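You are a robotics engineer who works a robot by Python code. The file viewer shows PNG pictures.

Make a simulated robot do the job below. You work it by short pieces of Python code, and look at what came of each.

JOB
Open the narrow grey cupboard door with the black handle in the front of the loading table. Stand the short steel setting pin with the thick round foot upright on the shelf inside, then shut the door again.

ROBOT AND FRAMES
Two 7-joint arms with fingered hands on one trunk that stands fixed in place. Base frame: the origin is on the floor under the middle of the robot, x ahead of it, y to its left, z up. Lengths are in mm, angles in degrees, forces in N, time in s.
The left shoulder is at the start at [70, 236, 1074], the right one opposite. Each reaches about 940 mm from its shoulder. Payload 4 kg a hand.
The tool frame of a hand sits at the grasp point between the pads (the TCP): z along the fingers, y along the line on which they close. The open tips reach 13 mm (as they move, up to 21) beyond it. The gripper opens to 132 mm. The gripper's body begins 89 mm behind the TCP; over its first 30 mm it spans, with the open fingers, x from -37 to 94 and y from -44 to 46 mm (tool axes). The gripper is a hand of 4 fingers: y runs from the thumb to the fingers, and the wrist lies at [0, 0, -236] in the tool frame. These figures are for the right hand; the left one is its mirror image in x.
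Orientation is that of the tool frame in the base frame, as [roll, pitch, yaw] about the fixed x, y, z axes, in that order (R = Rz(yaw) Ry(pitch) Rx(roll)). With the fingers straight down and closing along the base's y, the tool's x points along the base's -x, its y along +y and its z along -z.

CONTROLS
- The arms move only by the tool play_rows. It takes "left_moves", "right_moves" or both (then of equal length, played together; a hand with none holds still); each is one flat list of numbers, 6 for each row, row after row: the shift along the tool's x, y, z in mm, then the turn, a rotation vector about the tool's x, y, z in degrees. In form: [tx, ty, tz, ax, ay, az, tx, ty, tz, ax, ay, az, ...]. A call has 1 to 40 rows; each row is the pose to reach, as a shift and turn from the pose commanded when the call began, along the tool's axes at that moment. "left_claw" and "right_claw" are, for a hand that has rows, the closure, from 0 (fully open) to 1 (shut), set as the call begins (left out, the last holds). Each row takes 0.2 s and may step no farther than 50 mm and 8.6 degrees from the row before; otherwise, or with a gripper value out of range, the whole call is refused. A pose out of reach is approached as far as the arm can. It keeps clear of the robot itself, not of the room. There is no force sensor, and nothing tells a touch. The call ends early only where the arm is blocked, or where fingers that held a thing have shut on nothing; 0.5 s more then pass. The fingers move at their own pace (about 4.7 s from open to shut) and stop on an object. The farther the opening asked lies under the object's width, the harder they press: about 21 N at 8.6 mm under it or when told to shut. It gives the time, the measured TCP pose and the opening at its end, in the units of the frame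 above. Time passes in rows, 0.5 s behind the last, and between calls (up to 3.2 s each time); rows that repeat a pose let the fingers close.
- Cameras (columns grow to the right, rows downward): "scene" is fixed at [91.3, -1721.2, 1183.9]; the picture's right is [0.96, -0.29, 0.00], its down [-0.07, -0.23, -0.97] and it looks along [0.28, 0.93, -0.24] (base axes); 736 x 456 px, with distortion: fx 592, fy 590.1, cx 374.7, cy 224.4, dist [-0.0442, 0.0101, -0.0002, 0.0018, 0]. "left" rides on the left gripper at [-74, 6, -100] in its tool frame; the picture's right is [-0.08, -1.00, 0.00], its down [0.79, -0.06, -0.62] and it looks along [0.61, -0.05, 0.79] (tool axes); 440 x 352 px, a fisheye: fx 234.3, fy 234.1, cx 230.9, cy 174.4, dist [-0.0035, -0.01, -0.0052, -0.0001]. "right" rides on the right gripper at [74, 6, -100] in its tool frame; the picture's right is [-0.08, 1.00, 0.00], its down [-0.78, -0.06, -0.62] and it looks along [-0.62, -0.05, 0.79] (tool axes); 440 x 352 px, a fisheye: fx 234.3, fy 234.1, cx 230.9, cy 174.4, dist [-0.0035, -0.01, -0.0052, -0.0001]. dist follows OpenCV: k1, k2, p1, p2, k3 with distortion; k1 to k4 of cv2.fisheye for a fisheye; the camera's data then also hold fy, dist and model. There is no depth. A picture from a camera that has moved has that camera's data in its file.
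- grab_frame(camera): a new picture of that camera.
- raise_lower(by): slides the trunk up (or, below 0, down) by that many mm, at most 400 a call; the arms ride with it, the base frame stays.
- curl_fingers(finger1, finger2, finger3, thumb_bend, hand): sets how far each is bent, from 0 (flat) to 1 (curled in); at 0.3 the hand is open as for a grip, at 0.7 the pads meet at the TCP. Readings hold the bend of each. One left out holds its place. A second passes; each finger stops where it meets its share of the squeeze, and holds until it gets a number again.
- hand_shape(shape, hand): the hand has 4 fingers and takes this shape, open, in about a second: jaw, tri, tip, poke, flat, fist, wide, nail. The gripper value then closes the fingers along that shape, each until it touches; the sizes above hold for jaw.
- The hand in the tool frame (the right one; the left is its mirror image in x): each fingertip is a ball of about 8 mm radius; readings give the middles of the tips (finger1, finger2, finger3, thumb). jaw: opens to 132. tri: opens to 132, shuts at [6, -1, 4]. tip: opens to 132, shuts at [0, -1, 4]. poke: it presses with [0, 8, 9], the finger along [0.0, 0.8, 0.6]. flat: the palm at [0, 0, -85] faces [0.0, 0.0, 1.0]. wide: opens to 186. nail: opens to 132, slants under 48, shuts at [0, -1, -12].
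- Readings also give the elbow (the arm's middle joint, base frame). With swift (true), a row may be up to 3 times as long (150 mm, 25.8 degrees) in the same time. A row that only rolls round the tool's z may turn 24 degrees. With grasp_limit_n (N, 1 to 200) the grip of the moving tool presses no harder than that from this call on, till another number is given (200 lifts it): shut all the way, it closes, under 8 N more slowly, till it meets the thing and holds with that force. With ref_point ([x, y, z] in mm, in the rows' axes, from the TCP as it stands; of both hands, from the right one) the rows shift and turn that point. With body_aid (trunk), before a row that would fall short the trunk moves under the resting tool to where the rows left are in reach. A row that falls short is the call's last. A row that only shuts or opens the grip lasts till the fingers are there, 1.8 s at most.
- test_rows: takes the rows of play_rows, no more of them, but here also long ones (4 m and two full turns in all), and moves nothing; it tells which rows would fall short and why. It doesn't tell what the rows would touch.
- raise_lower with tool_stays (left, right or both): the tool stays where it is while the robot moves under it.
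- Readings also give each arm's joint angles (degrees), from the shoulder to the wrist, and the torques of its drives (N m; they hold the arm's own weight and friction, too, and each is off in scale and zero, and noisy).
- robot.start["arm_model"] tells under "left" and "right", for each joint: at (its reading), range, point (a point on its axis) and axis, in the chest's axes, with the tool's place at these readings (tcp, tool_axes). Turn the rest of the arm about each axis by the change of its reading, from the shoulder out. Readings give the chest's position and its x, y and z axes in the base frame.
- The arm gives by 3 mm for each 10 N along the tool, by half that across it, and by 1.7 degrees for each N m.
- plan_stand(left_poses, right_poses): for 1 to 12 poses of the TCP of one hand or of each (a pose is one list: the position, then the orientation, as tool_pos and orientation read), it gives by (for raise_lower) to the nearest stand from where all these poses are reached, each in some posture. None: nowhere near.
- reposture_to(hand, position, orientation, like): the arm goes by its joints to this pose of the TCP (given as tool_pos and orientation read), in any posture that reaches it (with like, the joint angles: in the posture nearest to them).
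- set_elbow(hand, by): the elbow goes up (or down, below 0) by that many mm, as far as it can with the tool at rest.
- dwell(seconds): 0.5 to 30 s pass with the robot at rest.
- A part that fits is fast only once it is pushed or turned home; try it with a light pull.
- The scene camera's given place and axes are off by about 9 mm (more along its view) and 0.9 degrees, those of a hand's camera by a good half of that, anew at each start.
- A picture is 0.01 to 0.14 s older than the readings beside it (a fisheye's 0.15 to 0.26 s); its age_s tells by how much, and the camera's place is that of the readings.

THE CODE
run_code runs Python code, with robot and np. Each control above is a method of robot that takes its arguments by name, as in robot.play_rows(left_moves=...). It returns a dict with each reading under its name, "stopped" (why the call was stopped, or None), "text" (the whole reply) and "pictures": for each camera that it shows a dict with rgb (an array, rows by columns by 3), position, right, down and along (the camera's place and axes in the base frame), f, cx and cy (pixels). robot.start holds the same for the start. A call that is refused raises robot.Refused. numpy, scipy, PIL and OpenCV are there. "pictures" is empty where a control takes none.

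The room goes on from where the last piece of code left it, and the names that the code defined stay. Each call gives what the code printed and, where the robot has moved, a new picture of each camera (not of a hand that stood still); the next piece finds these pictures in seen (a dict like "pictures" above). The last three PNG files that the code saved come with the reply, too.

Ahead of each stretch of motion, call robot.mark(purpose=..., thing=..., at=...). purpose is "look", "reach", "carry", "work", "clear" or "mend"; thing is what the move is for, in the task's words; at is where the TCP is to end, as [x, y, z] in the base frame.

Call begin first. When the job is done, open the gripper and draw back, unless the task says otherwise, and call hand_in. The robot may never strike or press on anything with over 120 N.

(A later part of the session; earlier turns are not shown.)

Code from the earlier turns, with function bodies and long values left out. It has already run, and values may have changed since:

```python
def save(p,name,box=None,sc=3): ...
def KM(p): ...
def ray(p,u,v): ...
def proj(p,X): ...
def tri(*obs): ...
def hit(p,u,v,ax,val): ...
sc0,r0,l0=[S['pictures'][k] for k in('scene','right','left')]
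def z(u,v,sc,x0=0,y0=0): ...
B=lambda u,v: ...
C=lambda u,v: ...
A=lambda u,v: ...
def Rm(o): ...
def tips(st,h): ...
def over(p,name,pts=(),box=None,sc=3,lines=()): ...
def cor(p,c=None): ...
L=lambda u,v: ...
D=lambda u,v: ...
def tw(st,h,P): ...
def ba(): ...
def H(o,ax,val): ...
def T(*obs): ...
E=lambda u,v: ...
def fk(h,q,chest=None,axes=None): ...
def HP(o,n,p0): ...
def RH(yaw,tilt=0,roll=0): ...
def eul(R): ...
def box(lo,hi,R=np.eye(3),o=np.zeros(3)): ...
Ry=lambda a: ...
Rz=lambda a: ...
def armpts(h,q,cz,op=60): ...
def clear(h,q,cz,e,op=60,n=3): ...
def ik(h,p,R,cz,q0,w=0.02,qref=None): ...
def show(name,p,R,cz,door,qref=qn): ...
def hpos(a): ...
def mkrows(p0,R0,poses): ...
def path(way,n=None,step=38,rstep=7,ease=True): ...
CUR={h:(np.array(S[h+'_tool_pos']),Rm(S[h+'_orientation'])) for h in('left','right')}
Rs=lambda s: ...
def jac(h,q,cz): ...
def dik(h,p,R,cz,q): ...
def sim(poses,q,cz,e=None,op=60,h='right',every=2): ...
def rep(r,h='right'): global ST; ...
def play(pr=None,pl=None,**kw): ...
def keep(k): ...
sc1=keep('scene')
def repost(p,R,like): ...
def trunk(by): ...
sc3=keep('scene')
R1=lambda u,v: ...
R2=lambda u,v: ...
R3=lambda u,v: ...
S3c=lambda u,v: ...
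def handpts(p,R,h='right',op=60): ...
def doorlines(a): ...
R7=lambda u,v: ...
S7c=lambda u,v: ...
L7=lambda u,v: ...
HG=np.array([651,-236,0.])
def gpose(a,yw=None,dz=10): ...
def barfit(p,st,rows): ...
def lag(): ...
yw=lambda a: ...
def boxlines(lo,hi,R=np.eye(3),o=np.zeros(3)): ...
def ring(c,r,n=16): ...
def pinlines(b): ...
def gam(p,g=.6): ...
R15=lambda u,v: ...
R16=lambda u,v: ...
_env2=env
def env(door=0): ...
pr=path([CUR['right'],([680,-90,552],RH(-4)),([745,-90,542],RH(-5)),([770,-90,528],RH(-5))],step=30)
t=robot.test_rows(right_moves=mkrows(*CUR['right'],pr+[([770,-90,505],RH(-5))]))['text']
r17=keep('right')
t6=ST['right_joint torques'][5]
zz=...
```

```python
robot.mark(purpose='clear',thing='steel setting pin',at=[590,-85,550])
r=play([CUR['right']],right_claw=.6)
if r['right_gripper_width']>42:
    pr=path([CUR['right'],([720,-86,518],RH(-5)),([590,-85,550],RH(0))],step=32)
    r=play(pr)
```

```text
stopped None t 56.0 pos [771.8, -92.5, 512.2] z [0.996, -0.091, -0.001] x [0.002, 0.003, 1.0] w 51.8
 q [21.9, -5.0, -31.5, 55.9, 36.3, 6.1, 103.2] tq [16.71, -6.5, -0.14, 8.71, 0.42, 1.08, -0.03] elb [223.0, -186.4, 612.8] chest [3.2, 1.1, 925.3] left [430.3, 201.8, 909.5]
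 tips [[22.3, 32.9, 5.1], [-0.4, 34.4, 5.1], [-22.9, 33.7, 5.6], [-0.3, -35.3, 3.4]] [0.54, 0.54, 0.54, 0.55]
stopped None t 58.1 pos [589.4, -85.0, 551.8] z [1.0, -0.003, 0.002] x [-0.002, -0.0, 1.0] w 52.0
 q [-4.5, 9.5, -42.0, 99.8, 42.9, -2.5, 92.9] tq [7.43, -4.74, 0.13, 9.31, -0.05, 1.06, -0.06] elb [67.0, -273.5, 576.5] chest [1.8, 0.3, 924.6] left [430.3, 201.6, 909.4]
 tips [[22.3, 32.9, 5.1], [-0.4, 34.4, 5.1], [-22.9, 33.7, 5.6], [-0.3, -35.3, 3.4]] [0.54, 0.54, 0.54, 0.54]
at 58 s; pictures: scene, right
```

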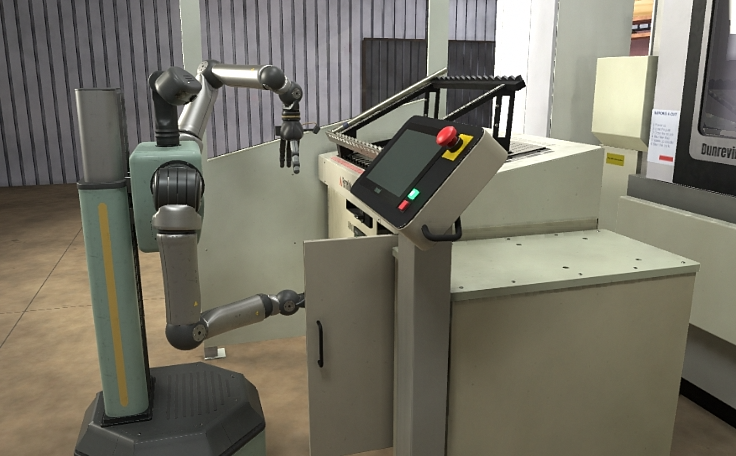

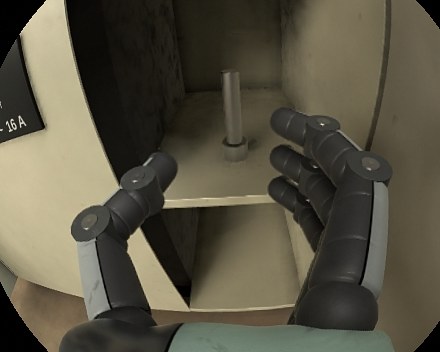

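```python
r18=keep('right'); sc18=keep('scene'); S18=ST
over(cor(gam(r18,.8)),'a.png',box=(130,40,340,230),sc=5,lines=pinlines(np.array([771.5,-90.5,434.5])))
_env3=env
def env(door=0):
    e=_env3(door); e['door']=box([-4,0,100],[12,273,773],Rz(door),HG); return e
def ppose(a,gap=16,rr=228,zz=590):
    return HG+Rz(a)@[-4-gap,rr,zz],RH(12+a*50/87)
for nm,way in {'A':[([470,-100,570],RH(6)),([365,-150,585],RH(26)),([322,-235,590],RH(46)),([360,-292,590],RH(58)),ppose(87,45)],
               'B':[([470,-95,565],RH(12)),([375,-145,580],RH(36)),([322,-230,590],RH(52)),([360,-292,590],RH(60)),ppose(87,45)]}.items():
    pr=path([CUR['right']]+way,step=32); print(nm,len(pr))
    q=sim(pr,ST['right_joint angles'],924,env(87.5),30,every=2)
    pc=[ppose(a) for a in np.linspace(87,0,16)]
    sim(pc,q,924,lambda i:env(87-87*i/15),15,every=5)
    print(robot.test_rows(right_moves=mkrows(*CUR['right'],pr+pc))['text'])
```

```text
A 17
0 [579.3 -85.8 551.8] [ -6.   10.8 -42.4 101.9  42.8  -2.7  92.7] 0.0 [  59.5 -279.8  578.5] [(80, 'door', 'hand'), (105, 'handle', 'hand')]
2 [527.4 -90.4 560.6] [-12.7  16.  -44.4 110.6  43.5  -1.8  91.4] 0.1 [  19.8 -310.4  587.7] [(70, 'door', 'hand'), (87, 'handle', 'hand')]
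4 [ 467.3 -100.6  570.4] [-20.6  23.3 -46.3 119.4  44.1   0.9  91. ] 0.1 [ -22.7 -351.9  609.5] [(55, 'door', 'hand'), (73, 'handle', 'hand')]
6 [ 409.6 -120.9  579.2] [-28.1  39.1 -45.7 127.2  40.2   5.4  98.4] 0.1 [ -41.9 -437.4  663.7] [(29, 'door', 'hand'), (51, 'handle', 'hand')]
8 [ 357.7 -156.6  585.8] [-36.3  57.1 -42.7 130.5  39.8  14.9 109.1] 0.0 [ -31.4 -515.8  744.2] [(11, 'door', 'hand'), (45, 'handle', 'hand')]
10 [ 323.7 -210.1  589.4] [-43.8  76.2 -38.4 126.8  44.6  29.  124.2] 0.0 [  19.7 -568.4  833.9] [(23, 'door', 'hand'), (54, 'handle', 'hand')]
12 [ 336.8 -273.5  590.2] [-43.6  86.8 -34.3 115.3  48.9  42.3 142.1] 0.2 [  65.6 -581.5  879.6] [(40, 'handle', 'hand'), (46, 'door', 'hand')]
14 [ 388.5 -289.4  589.9] [-32.7  82.8 -28.5 106.7  32.4  50.5 146.5] 0.2 [  63.9 -578.4  860.2] [(22, 'handle', 'hand'), (33, 'door', 'hand')]
16 [ 420.7 -273.   590. ] [-22.4  77.9 -28.7 104.9  18.2  50.5 142.7] 0.0 [  64.3 -572.   832.6] [(15, 'door', 'hand'), (26, 'handle', 'hand')]
0 [ 422.3 -244.   590. ] [-19.7  76.  -30.3 108.   14.4  46.4 139.4] 0.1 [  64.4 -568.9  821.6] [(-8, 'door', 'hand'), (21, 'handle', 'hand')]
5 [ 447.  -132.1  590. ] [-16.6  59.4 -36.2 121.4  14.7  15.5 124.8] 0.1 [  41.5 -525.1  732.2] [(-5, 'door', 'hand'), (20, 'handle', 'hand')]
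10 [523.  -46.3 590. ] [ -7.   32.5 -43.  117.1  20.   -5.1 107.2] 0.1 [  58.2 -404.2  619.2] [(-1, 'door', 'hand'), (20, 'handle', 'hand')]
15 [631.  -8. 590.] [  4.2   9.  -43.8  98.9  31.8  -9.8  95.1] 0.1 [ 120.3 -268.7  580.4] [(-5, 'door', 'hand'), (18, 'handle', 'hand')]
every row is in reach
right fingertips at the last pose, as now bent (base frame): [[644.0, -41.0, 613.0], [645.0, -41.0, 590.0], [644.0, -41.0, 567.0], [629.0, 27.0, 590.0]]
B 17
0 [578.9 -85.  551.3] [ -6.   11.2 -42.5 102.   42.3  -2.8  93.1] 0.0 [  59.5 -282.1  578.8] [(81, 'door', 'hand'), (104, 'handle', 'hand')]
2 [525.7 -86.5 557.7] [-12.5  18.4 -44.4 110.9  40.8  -1.9  93.6] 0.2 [  21.1 -324.5  590.9] [(68, 'door', 'hand'), (85, 'handle', 'hand')]
4 [466.1 -96.1 565.6] [-19.9  28.5 -45.6 119.6  38.9   0.9  96. ] 0.0 [ -14.5 -381.8  619.7] [(47, 'door', 'hand'), (73, 'handle', 'hand')]
6 [ 411.4 -119.9  574. ] [-26.   46.9 -43.6 126.   33.1   7.5 106.7] 0.0 [ -18.3 -474.5  686.8] [(22, 'door', 'hand'), (46, 'handle', 'hand')]
8 [ 360.  -157.6  582.4] [-33.3  65.  -40.4 127.8  33.1  19.8 117.4] 0.2 [   1.5 -541.9  773.1] [(1, 'door', 'hand'), (35, 'handle', 'hand')]
10 [ 324.2 -209.6  588.9] [-40.7  80.1 -37.9 124.2  40.4  33.7 128.2] 0.1 [  39.9 -574.6  848.7] [(21, 'door', 'hand'), (52, 'handle', 'hand')]
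12 [ 337.  -273.2  590.4] [-40.7  87.4 -35.  113.6  45.9  45.7 143.1] 0.0 [  69.8 -581.8  881.8] [(39, 'handle', 'hand'), (44, 'door', 'hand')]
14 [ 388.4 -289.5  589.9] [-31.   82.8 -29.7 106.1  31.6  51.5 146.5] 0.1 [  65.5 -578.3  859.8] [(22, 'handle', 'hand'), (33, 'door', 'hand')]
16 [ 420.7 -273.   590. ] [-21.7  78.1 -29.6 104.9  18.8  50.4 143. ] 0.0 [  65.4 -572.3  833.4] [(15, 'door', 'hand'), (26, 'handle', 'hand')]
0 [ 422.3 -244.   590. ] [-19.1  76.2 -31.2 108.   14.9  46.4 139.6] 0.1 [  65.5 -569.2  822.5] [(-8, 'door', 'hand'), (21, 'handle', 'hand')]
5 [ 447.  -132.1  590. ] [-16.1  59.7 -36.9 121.4  15.2  15.5 125. ] 0.1 [  43.2 -526.   733.2] [(-5, 'door', 'hand'), (20, 'handle', 'hand')]
10 [523.  -46.3 590. ] [ -6.6  32.8 -43.5 117.1  20.4  -5.1 107.4] 0.1 [  59.8 -405.5  619.9] [(-1, 'door', 'hand'), (20, 'handle', 'hand')]
15 [631.  -8. 590.] [  4.4   9.3 -44.2  98.8  32.1  -9.9  95.3] 0.1 [ 121.6 -270.1  580.7] [(-5, 'door', 'hand'), (18, 'handle', 'hand')]
every row is in reach
right fingertips at the last pose, as now bent (base frame): [[644.0, -41.0, 613.0], [645.0, -41.0, 590.0], [644.0, -41.0, 567.0], [629.0, 27.0, 590.0]]
at 58 s; pictures: scene, a.png
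```

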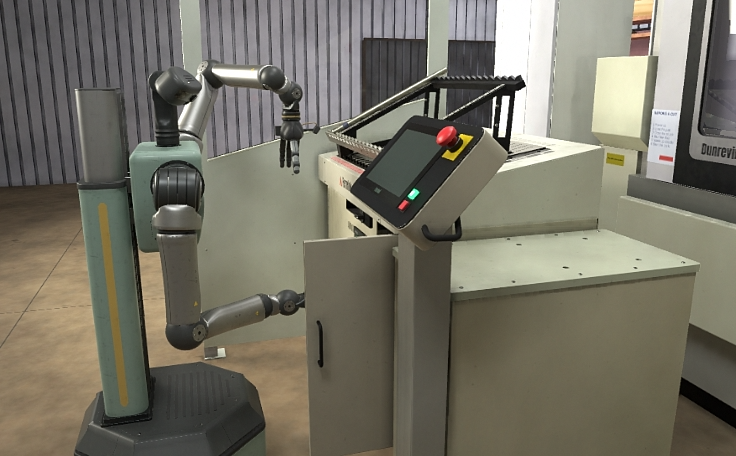

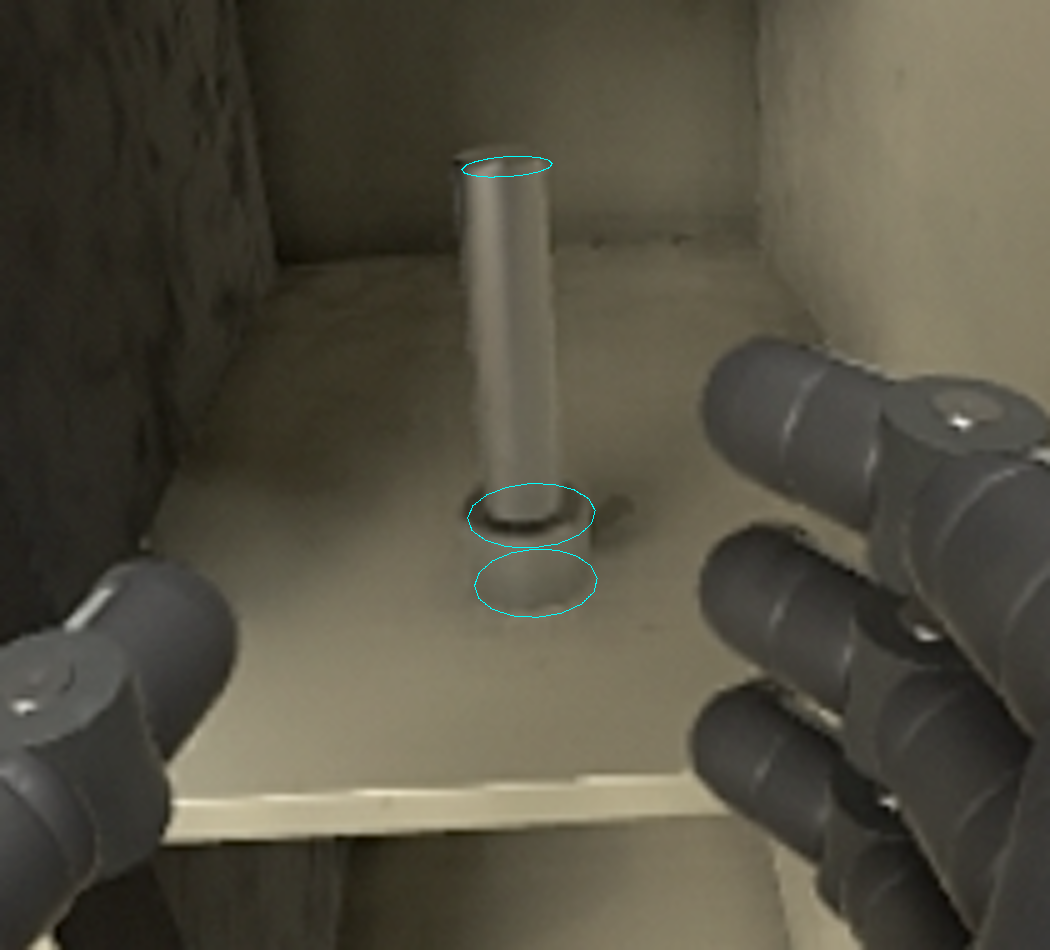

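```python
way=[([465,-88,570],RH(5)),([352,-130,585],RH(22)),([308,-222,595],RH(42)),([352,-292,598],RH(57)),ppose(87,48,zz=598)]
pr=path([CUR['right']]+way,step=32)
q=sim(pr,ST['right_joint angles'],924,env(87.5),30,every=1)
t=robot.test_rows(right_moves=mkrows(*CUR['right'],pr+pc))['text']; print(t)
qq=np.array(ST['right_joint angles']); mc=[]
for p,R in pr:
    qq,_=dik('right',p,R,924,qq); mc.append(clear('right',qq,924,env(87.5),30,1)[0][0])
print(mc)
if 'every row' in t and min(mc[:-2])>=22:
    robot.mark(purpose='reach',thing='cupboard door (outer face)',at=[float(round(v)) for v in pr[-1][0]])
    r=play(pr,right_claw=.86)
```

```text
0 [579.2 -84.7 551.8] [ -5.9  10.6 -42.5 101.8  42.9  -2.7  92.6] 0.2 [  59.6 -278.4  578.3] [(81, 'door', 'hand'), (106, 'handle', 'hand')]
1 [557.7 -84.2 555.5] [ -8.6  12.2 -43.5 105.3  43.5  -2.4  91.6] 0.1 [  43.2 -288.1  580.7] [(80, 'door', 'hand'), (99, 'handle', 'hand')]
2 [526.9 -84.1 560.5] [-12.5  14.7 -45.  110.   44.3  -1.5  90.3] 0.1 [  20.1 -302.2  585.9] [(78, 'door', 'hand'), (95, 'handle', 'hand')]
3 [496.  -85.2 565.4] [-16.4  17.3 -46.5 114.3  45.1  -0.1  89.2] 0.1 [  -2.4 -317.2  593.5] [(73, 'door', 'hand'), (93, 'handle', 'hand')]
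4 [464.9 -88.  570. ] [-20.4  20.2 -47.8 118.3  45.9   1.7  88.4] 0.1 [ -24.2 -333.8  603.8] [(70, 'door', 'hand'), (87, 'handle', 'hand')]
5 [433.8 -93.2 574.2] [-24.2  26.6 -48.6 122.7  44.4   3.3  90.3] 0.0 [ -40.2 -369.8  622.6] [(61, 'door', 'hand'), (80, 'handle', 'hand')]
6 [ 403.5 -101.7  578.1] [-28.   33.4 -48.9 126.4  43.1   5.8  92.8] 0.0 [ -51.5 -407.1  647. ] [(52, 'door', 'hand'), (72, 'handle', 'hand')]
7 [ 374.9 -114.5  581.8] [-31.8  40.9 -48.5 129.3  42.4   9.   96.1] 0.0 [ -56.7 -445.2  677.1] [(41, 'door', 'hand'), (68, 'handle', 'hand')]
8 [ 349.1 -132.5  585.4] [-35.8  49.2 -47.4 131.3  42.4  13.2 100.5] 0.0 [ -53.5 -483.6  713.7] [(35, 'door', 'hand'), (69, 'handle', 'hand')]
9 [ 327.4 -156.2  588.9] [-39.7  59.5 -45.4 131.9  43.   18.5 107.3] 0.0 [ -35.6 -523.6  759.7] [(40, 'door', 'hand'), (73, 'handle', 'hand')]
10 [ 312.7 -184.7  592.1] [-43.3  69.7 -42.9 130.8  45.3  24.5 115.2] 0.0 [  -7.4 -553.9  806.1] [(37, 'door', 'hand'), (72, 'handle', 'hand')]
11 [ 307.7 -216.8  594.7] [-45.8  78.9 -40.7 127.6  49.1  30.7 124.4] 0.0 [  26.8 -572.6  846.8] [(38, 'door', 'hand'), (70, 'handle', 'hand')]
12 [ 314.8 -250.5  596.5] [-46.2  85.9 -38.7 122.3  52.8  36.5 134.5] 0.0 [  57.1 -580.7  875.8] [(42, 'door', 'hand'), (62, 'handle', 'hand')]
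13 [ 332.4 -279.   597.6] [-44.1  89.2 -36.3 115.9  53.   42.2 143.7] 0.2 [  74.4 -582.7  890. ] [(48, 'handle', 'hand'), (53, 'door', 'hand')]
14 [ 357.5 -293.4  598.1] [-39.9  88.5 -32.4 110.3  47.   47.5 148.7] 0.0 [  75.9 -582.4  887.2] [(37, 'handle', 'hand'), (48, 'door', 'hand')]
15 [ 387.1 -290.   598.1] [-34.1  84.9 -28.8 107.9  35.9  49.5 148.1] 0.0 [  69.3 -580.3  870.8] [(28, 'handle', 'hand'), (33, 'door', 'hand')]
16 [ 409.3 -281.2  598.1] [-27.8  81.3 -27.6 106.5  25.6  50.1 145.8] 0.0 [  65.8 -576.8  852.2] [(24, 'door', 'hand'), (27, 'handle', 'hand')]
17 [ 420.6 -276.   598. ] [-23.9  79.4 -27.7 105.7  20.4  50.3 144.4] 0.0 [  66.  -574.4  841.6] [(18, 'door', 'hand'), (32, 'handle', 'hand')]
every row is in reach
right fingertips at the last pose, as now bent (base frame): [[644.0, -41.0, 613.0], [645.0, -41.0, 590.0], [644.0, -41.0, 567.0], [629.0, 27.0, 590.0]]
[81, 80, 78, 73, 70, 61, 52, 41, 35, 40, 37, 38, 42, 48, 37, 28, 24, 18]
stopped None t 62.9 pos [421.2, -273.3, 596.9] z [0.476, 0.88, 0.001] x [0.003, -0.002, 1.0] w 18.1
 q [-24.3, 79.1, -27.1, 106.1, 19.9, 49.6, 144.1] tq [6.02, 13.84, 5.9, 3.42, 1.25, 0.61, -0.05] elb [63.4, -575.5, 839.5] chest [2.3, -1.3, 925.5] left [430.3, 200.4, 910.5]
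 tips [[22.6, 18.3, 4.8], [-0.2, 16.8, 4.8], [-23.2, 17.0, 4.7], [-0.3, -17.6, 4.3]] [0.64, 0.65, 0.65, 0.65]
at 63 s; pictures: scene, right
```

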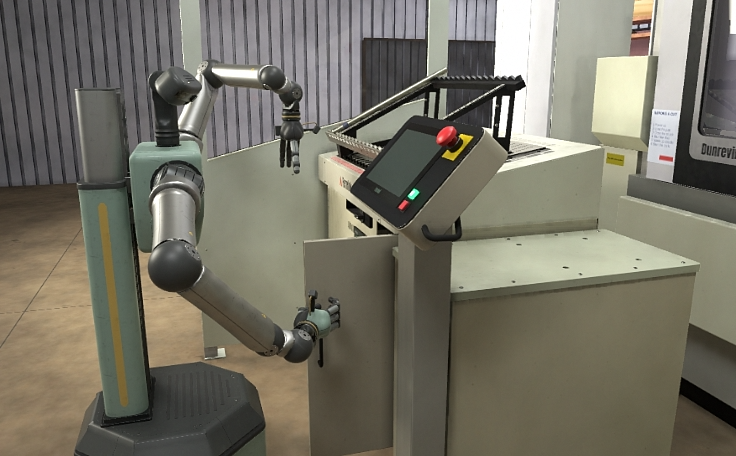

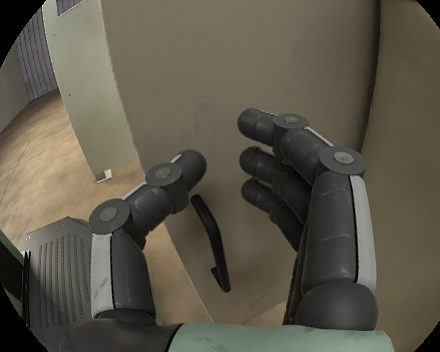

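```python
CUR['right']=(CUR['right'][0]+[.3,1.3,0],CUR['right'][1])
pc=[ppose(87,gp,zz=598) for gp in(40,29,20)]+[ppose(a,16,zz=598) for a in(85.5,82,77.5,72.5,67,61,55,49,43,37,31,25.5,20,15,10.5,7,4.2,2.2,.9,0)]+[ppose(0,14.5,zz=598)]
robot.mark(purpose='work',thing='cupboard door (push shut)',at=[float(round(v)) for v in pc[-1][0]])
r=play(pc); print(pc[-1][0],lag())
```

```text
stopped None t 68.1 pos [631.8, -7.9, 598.3] z [0.979, 0.204, 0.001] x [-0.001, 0.003, 1.0] w 18.2
 q [4.3, 8.9, -43.2, 100.0, 31.3, -10.7, 94.2] tq [10.71, -5.27, 1.64, 8.3, 0.17, 0.83, -0.03] elb [120.0, -264.6, 582.9] chest [2.0, 1.2, 923.6] left [428.2, 201.7, 909.6]
 tips [[23.2, 17.2, 5.1], [-0.2, 16.8, 4.8], [-23.2, 17.0, 4.7], [-0.3, -17.6, 4.3]] [0.65, 0.65, 0.65, 0.65]
[632.5  -8.  598. ] [ 0.3 -0.2 -0.7]
at 68 s; pictures: scene, right
```

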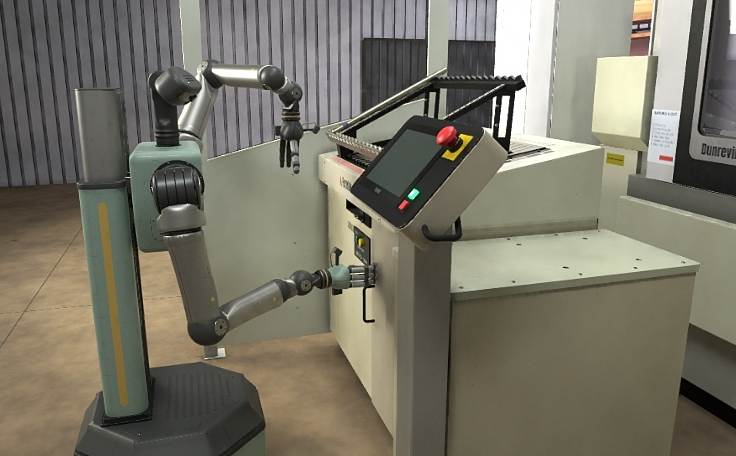

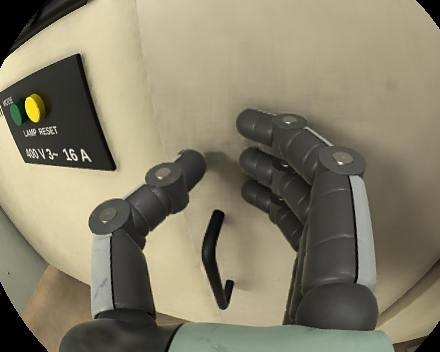

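```python
r19=keep('right'); sc19=keep('scene'); S19=ST
def barcol(p):
    g=p['rgb'][296:316,358:371].astype(float).mean((0,2)); w=np.clip(np.linspace(g[0],g[-1],len(g))-g,0,None); w[w<.15*w.max()]=0
    return 358+(w*np.arange(len(g))).sum()/w.sum()
print(barcol(sc0),barcol(sc1),barcol(sc3),barcol(sc19))
save(np.hstack([sc0['rgb'][220:440,330:410],sc19['rgb'][220:440,330:410]]),'a.png',sc=5)
over(cor(r19),'b.png',lines=doorlines(0))
```

```text
363.83020936505267 363.8290410423612 363.82623909233354 363.82692726108553
at 68 s; pictures: a.png, b.png
```

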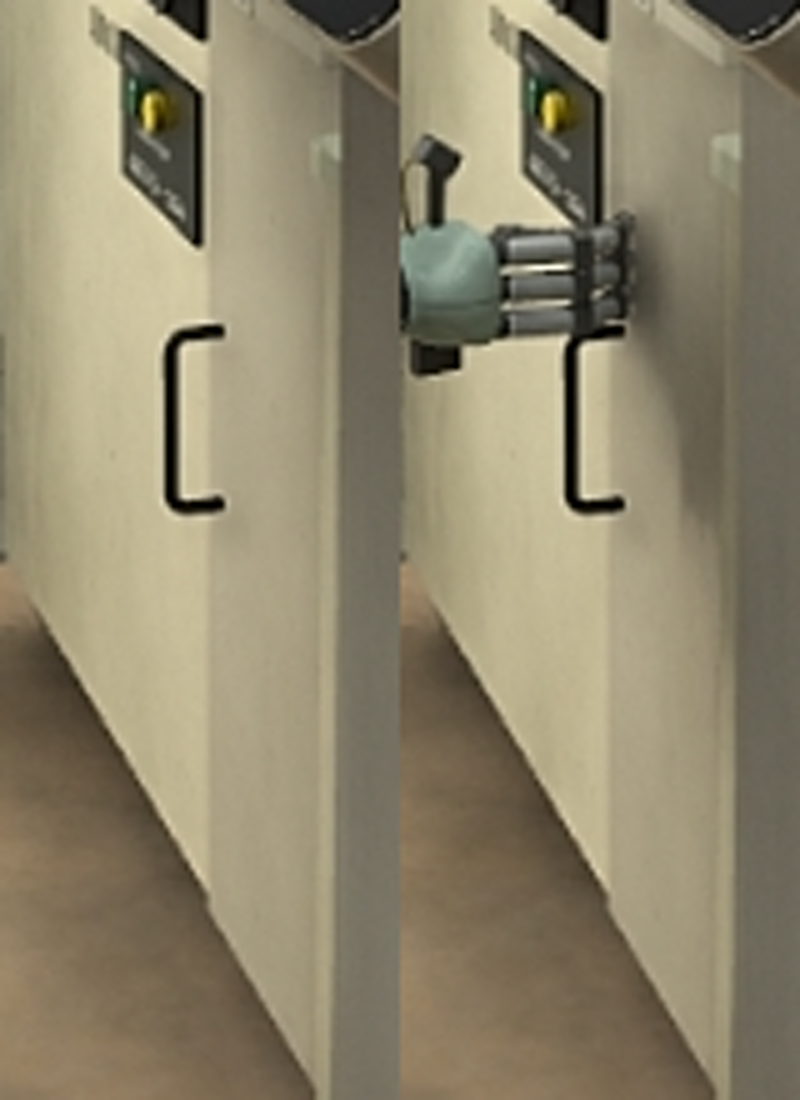

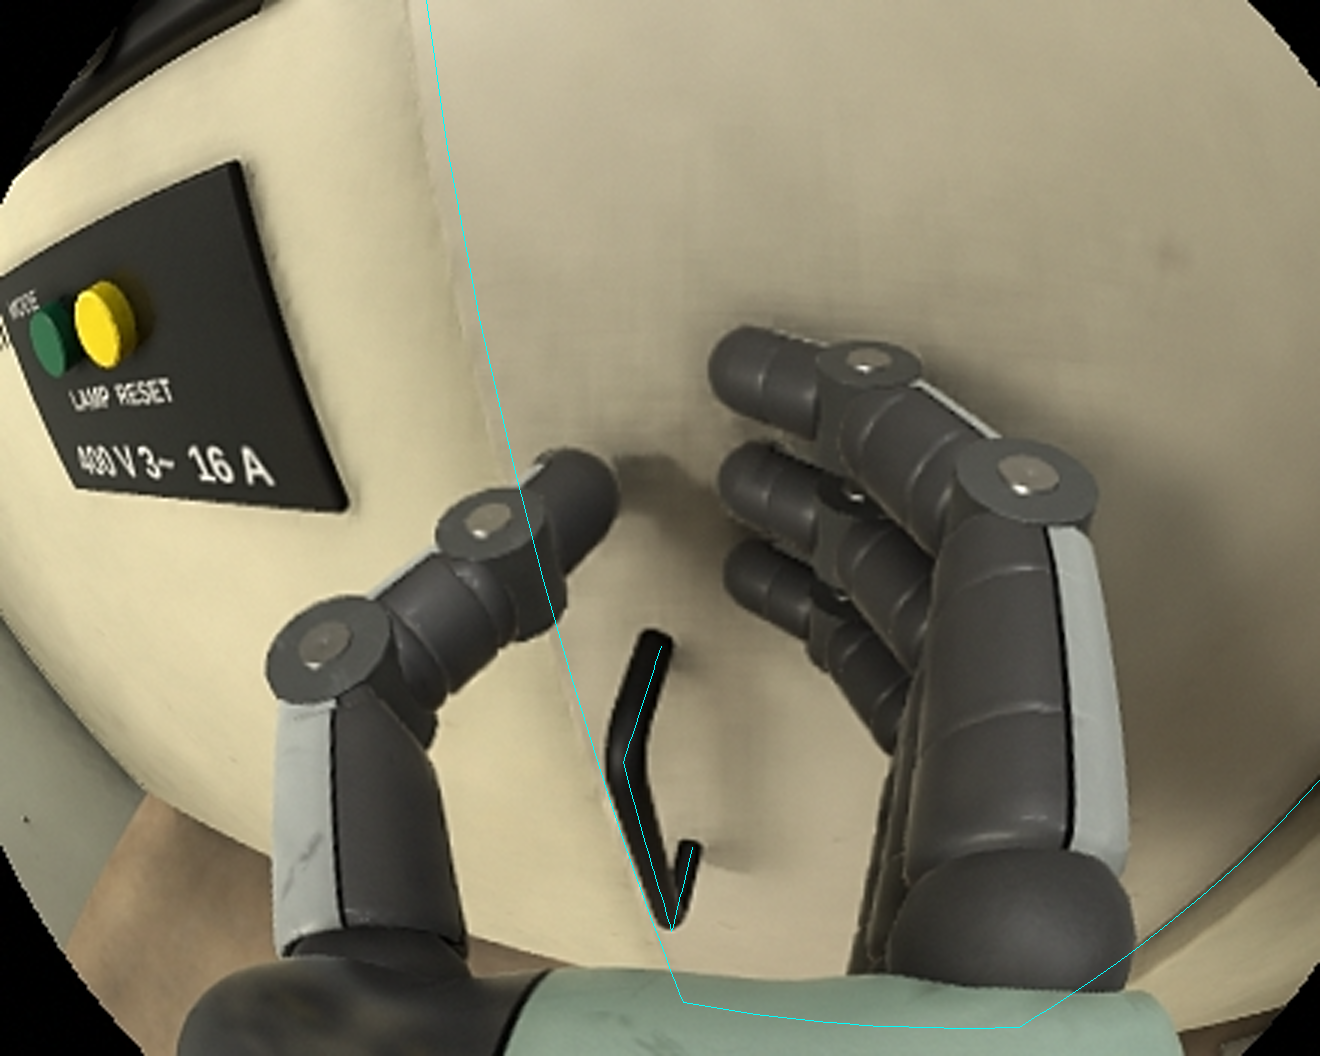

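```python
robot.mark(purpose='clear',thing='cupboard door',at=[490,-70,610])
pr=path([CUR['right'],([490,-70,610],RH(12))],n=9)
t=robot.test_rows(right_moves=mkrows(*CUR['right'],pr))['text']; print(t)
if 'every row' in t: r=play(pr,right_claw=0.0)
```

```text
every row is in reach
right fingertips at the last pose, as now bent (base frame): [[499.0, -87.0, 633.0], [499.0, -87.0, 610.0], [499.0, -87.0, 587.0], [491.0, -53.0, 610.0]]
stopped None t 71.0 pos [491.8, -71.9, 607.7] z [0.978, 0.208, -0.001] x [0.0, 0.003, 1.0] w 131.6
 q [-16.0, 23.3, -45.4, 123.4, 38.0, -6.9, 89.5] tq [3.06, -0.24, 0.65, 9.19, -0.16, 1.2, 0.03] elb [1.3, -351.5, 605.6] chest [2.0, 0.9, 923.1] left [428.5, 201.4, 909.5]
 tips [[22.9, 73.8, 5.1], [0.2, 74.2, 4.2], [-22.3, 74.4, 6.0], [-1.2, -76.1, 2.5]] [0.3, 0.3, 0.3, 0.3]
at 71 s; pictures: scene, right
```

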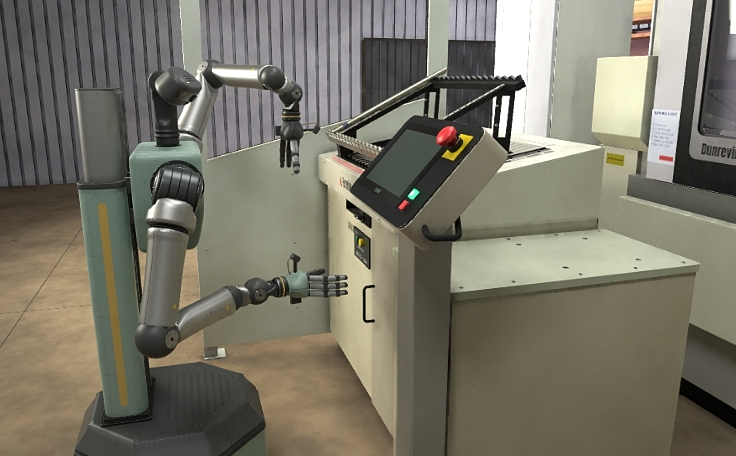

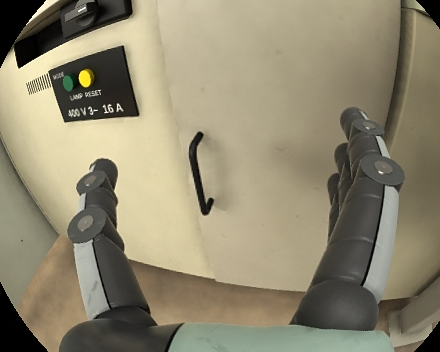

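```python
f=robot.grab_frame(camera='scene'); scE=f['pictures']['scene']; print(barcol(sc0),barcol(scE),f.get('right_gripper_width'))
save(np.hstack([sc0['rgb'][60:440,300:560],scE['rgb'][60:440,300:560]]),'a.png',sc=3)
save(robot.grab_frame(camera='right')['pictures']['right'],'b.png',sc=2)
```

```text
363.83020936505267 363.82883478793445 None
at 71 s; pictures: a.png, b.png
```

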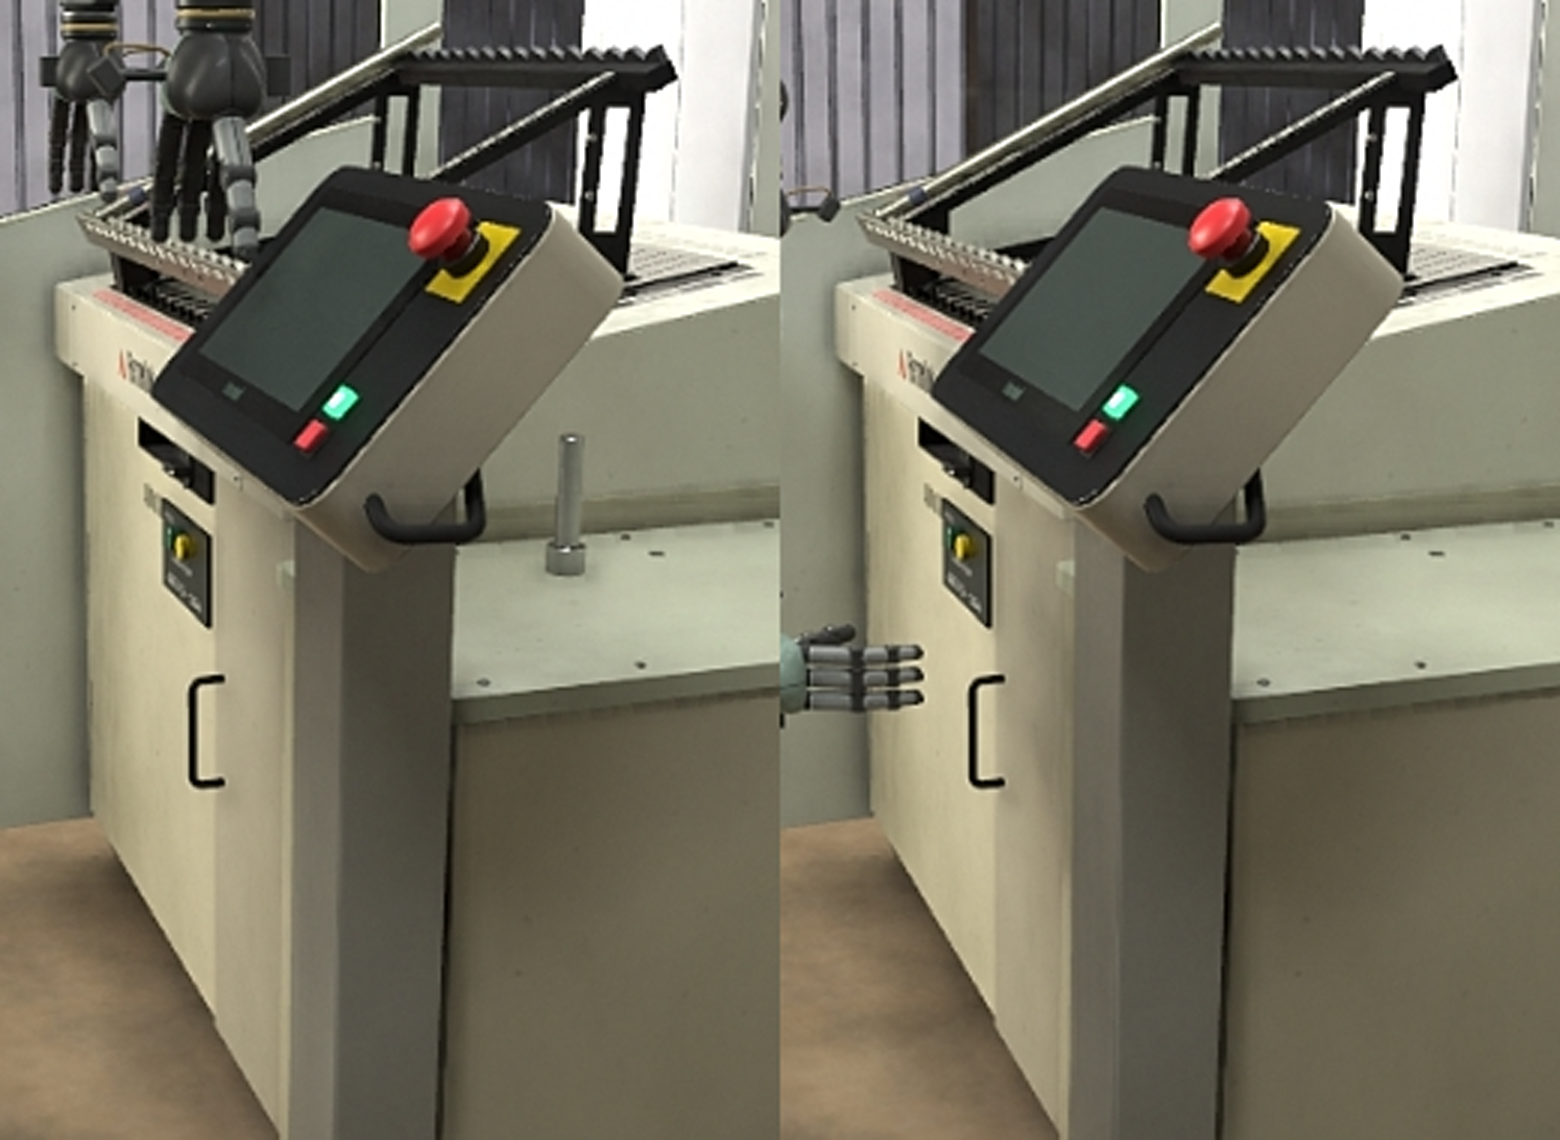

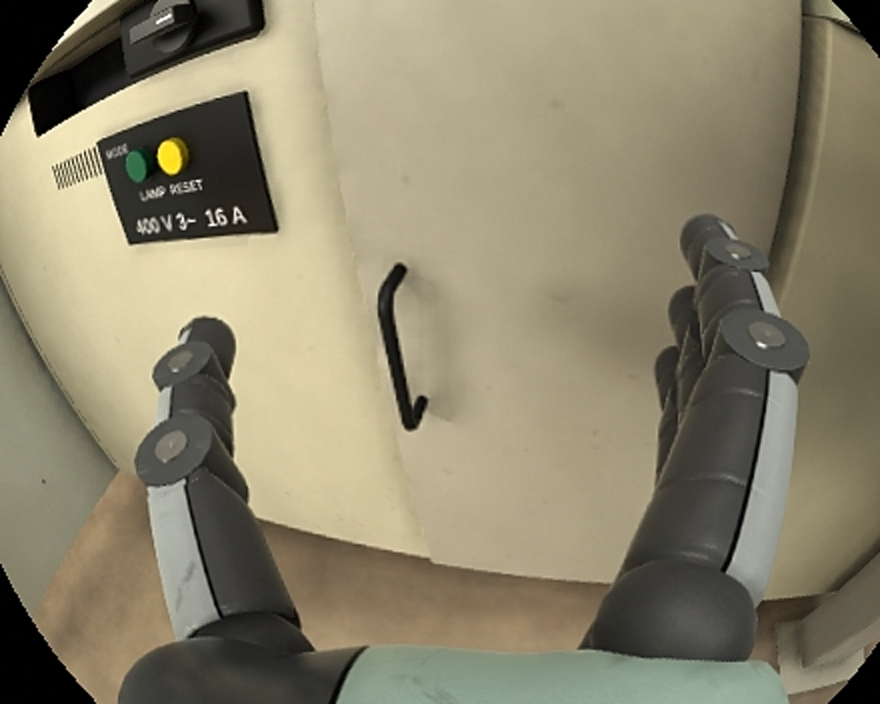

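Request:
hand_in()

```text
Handed in.
```

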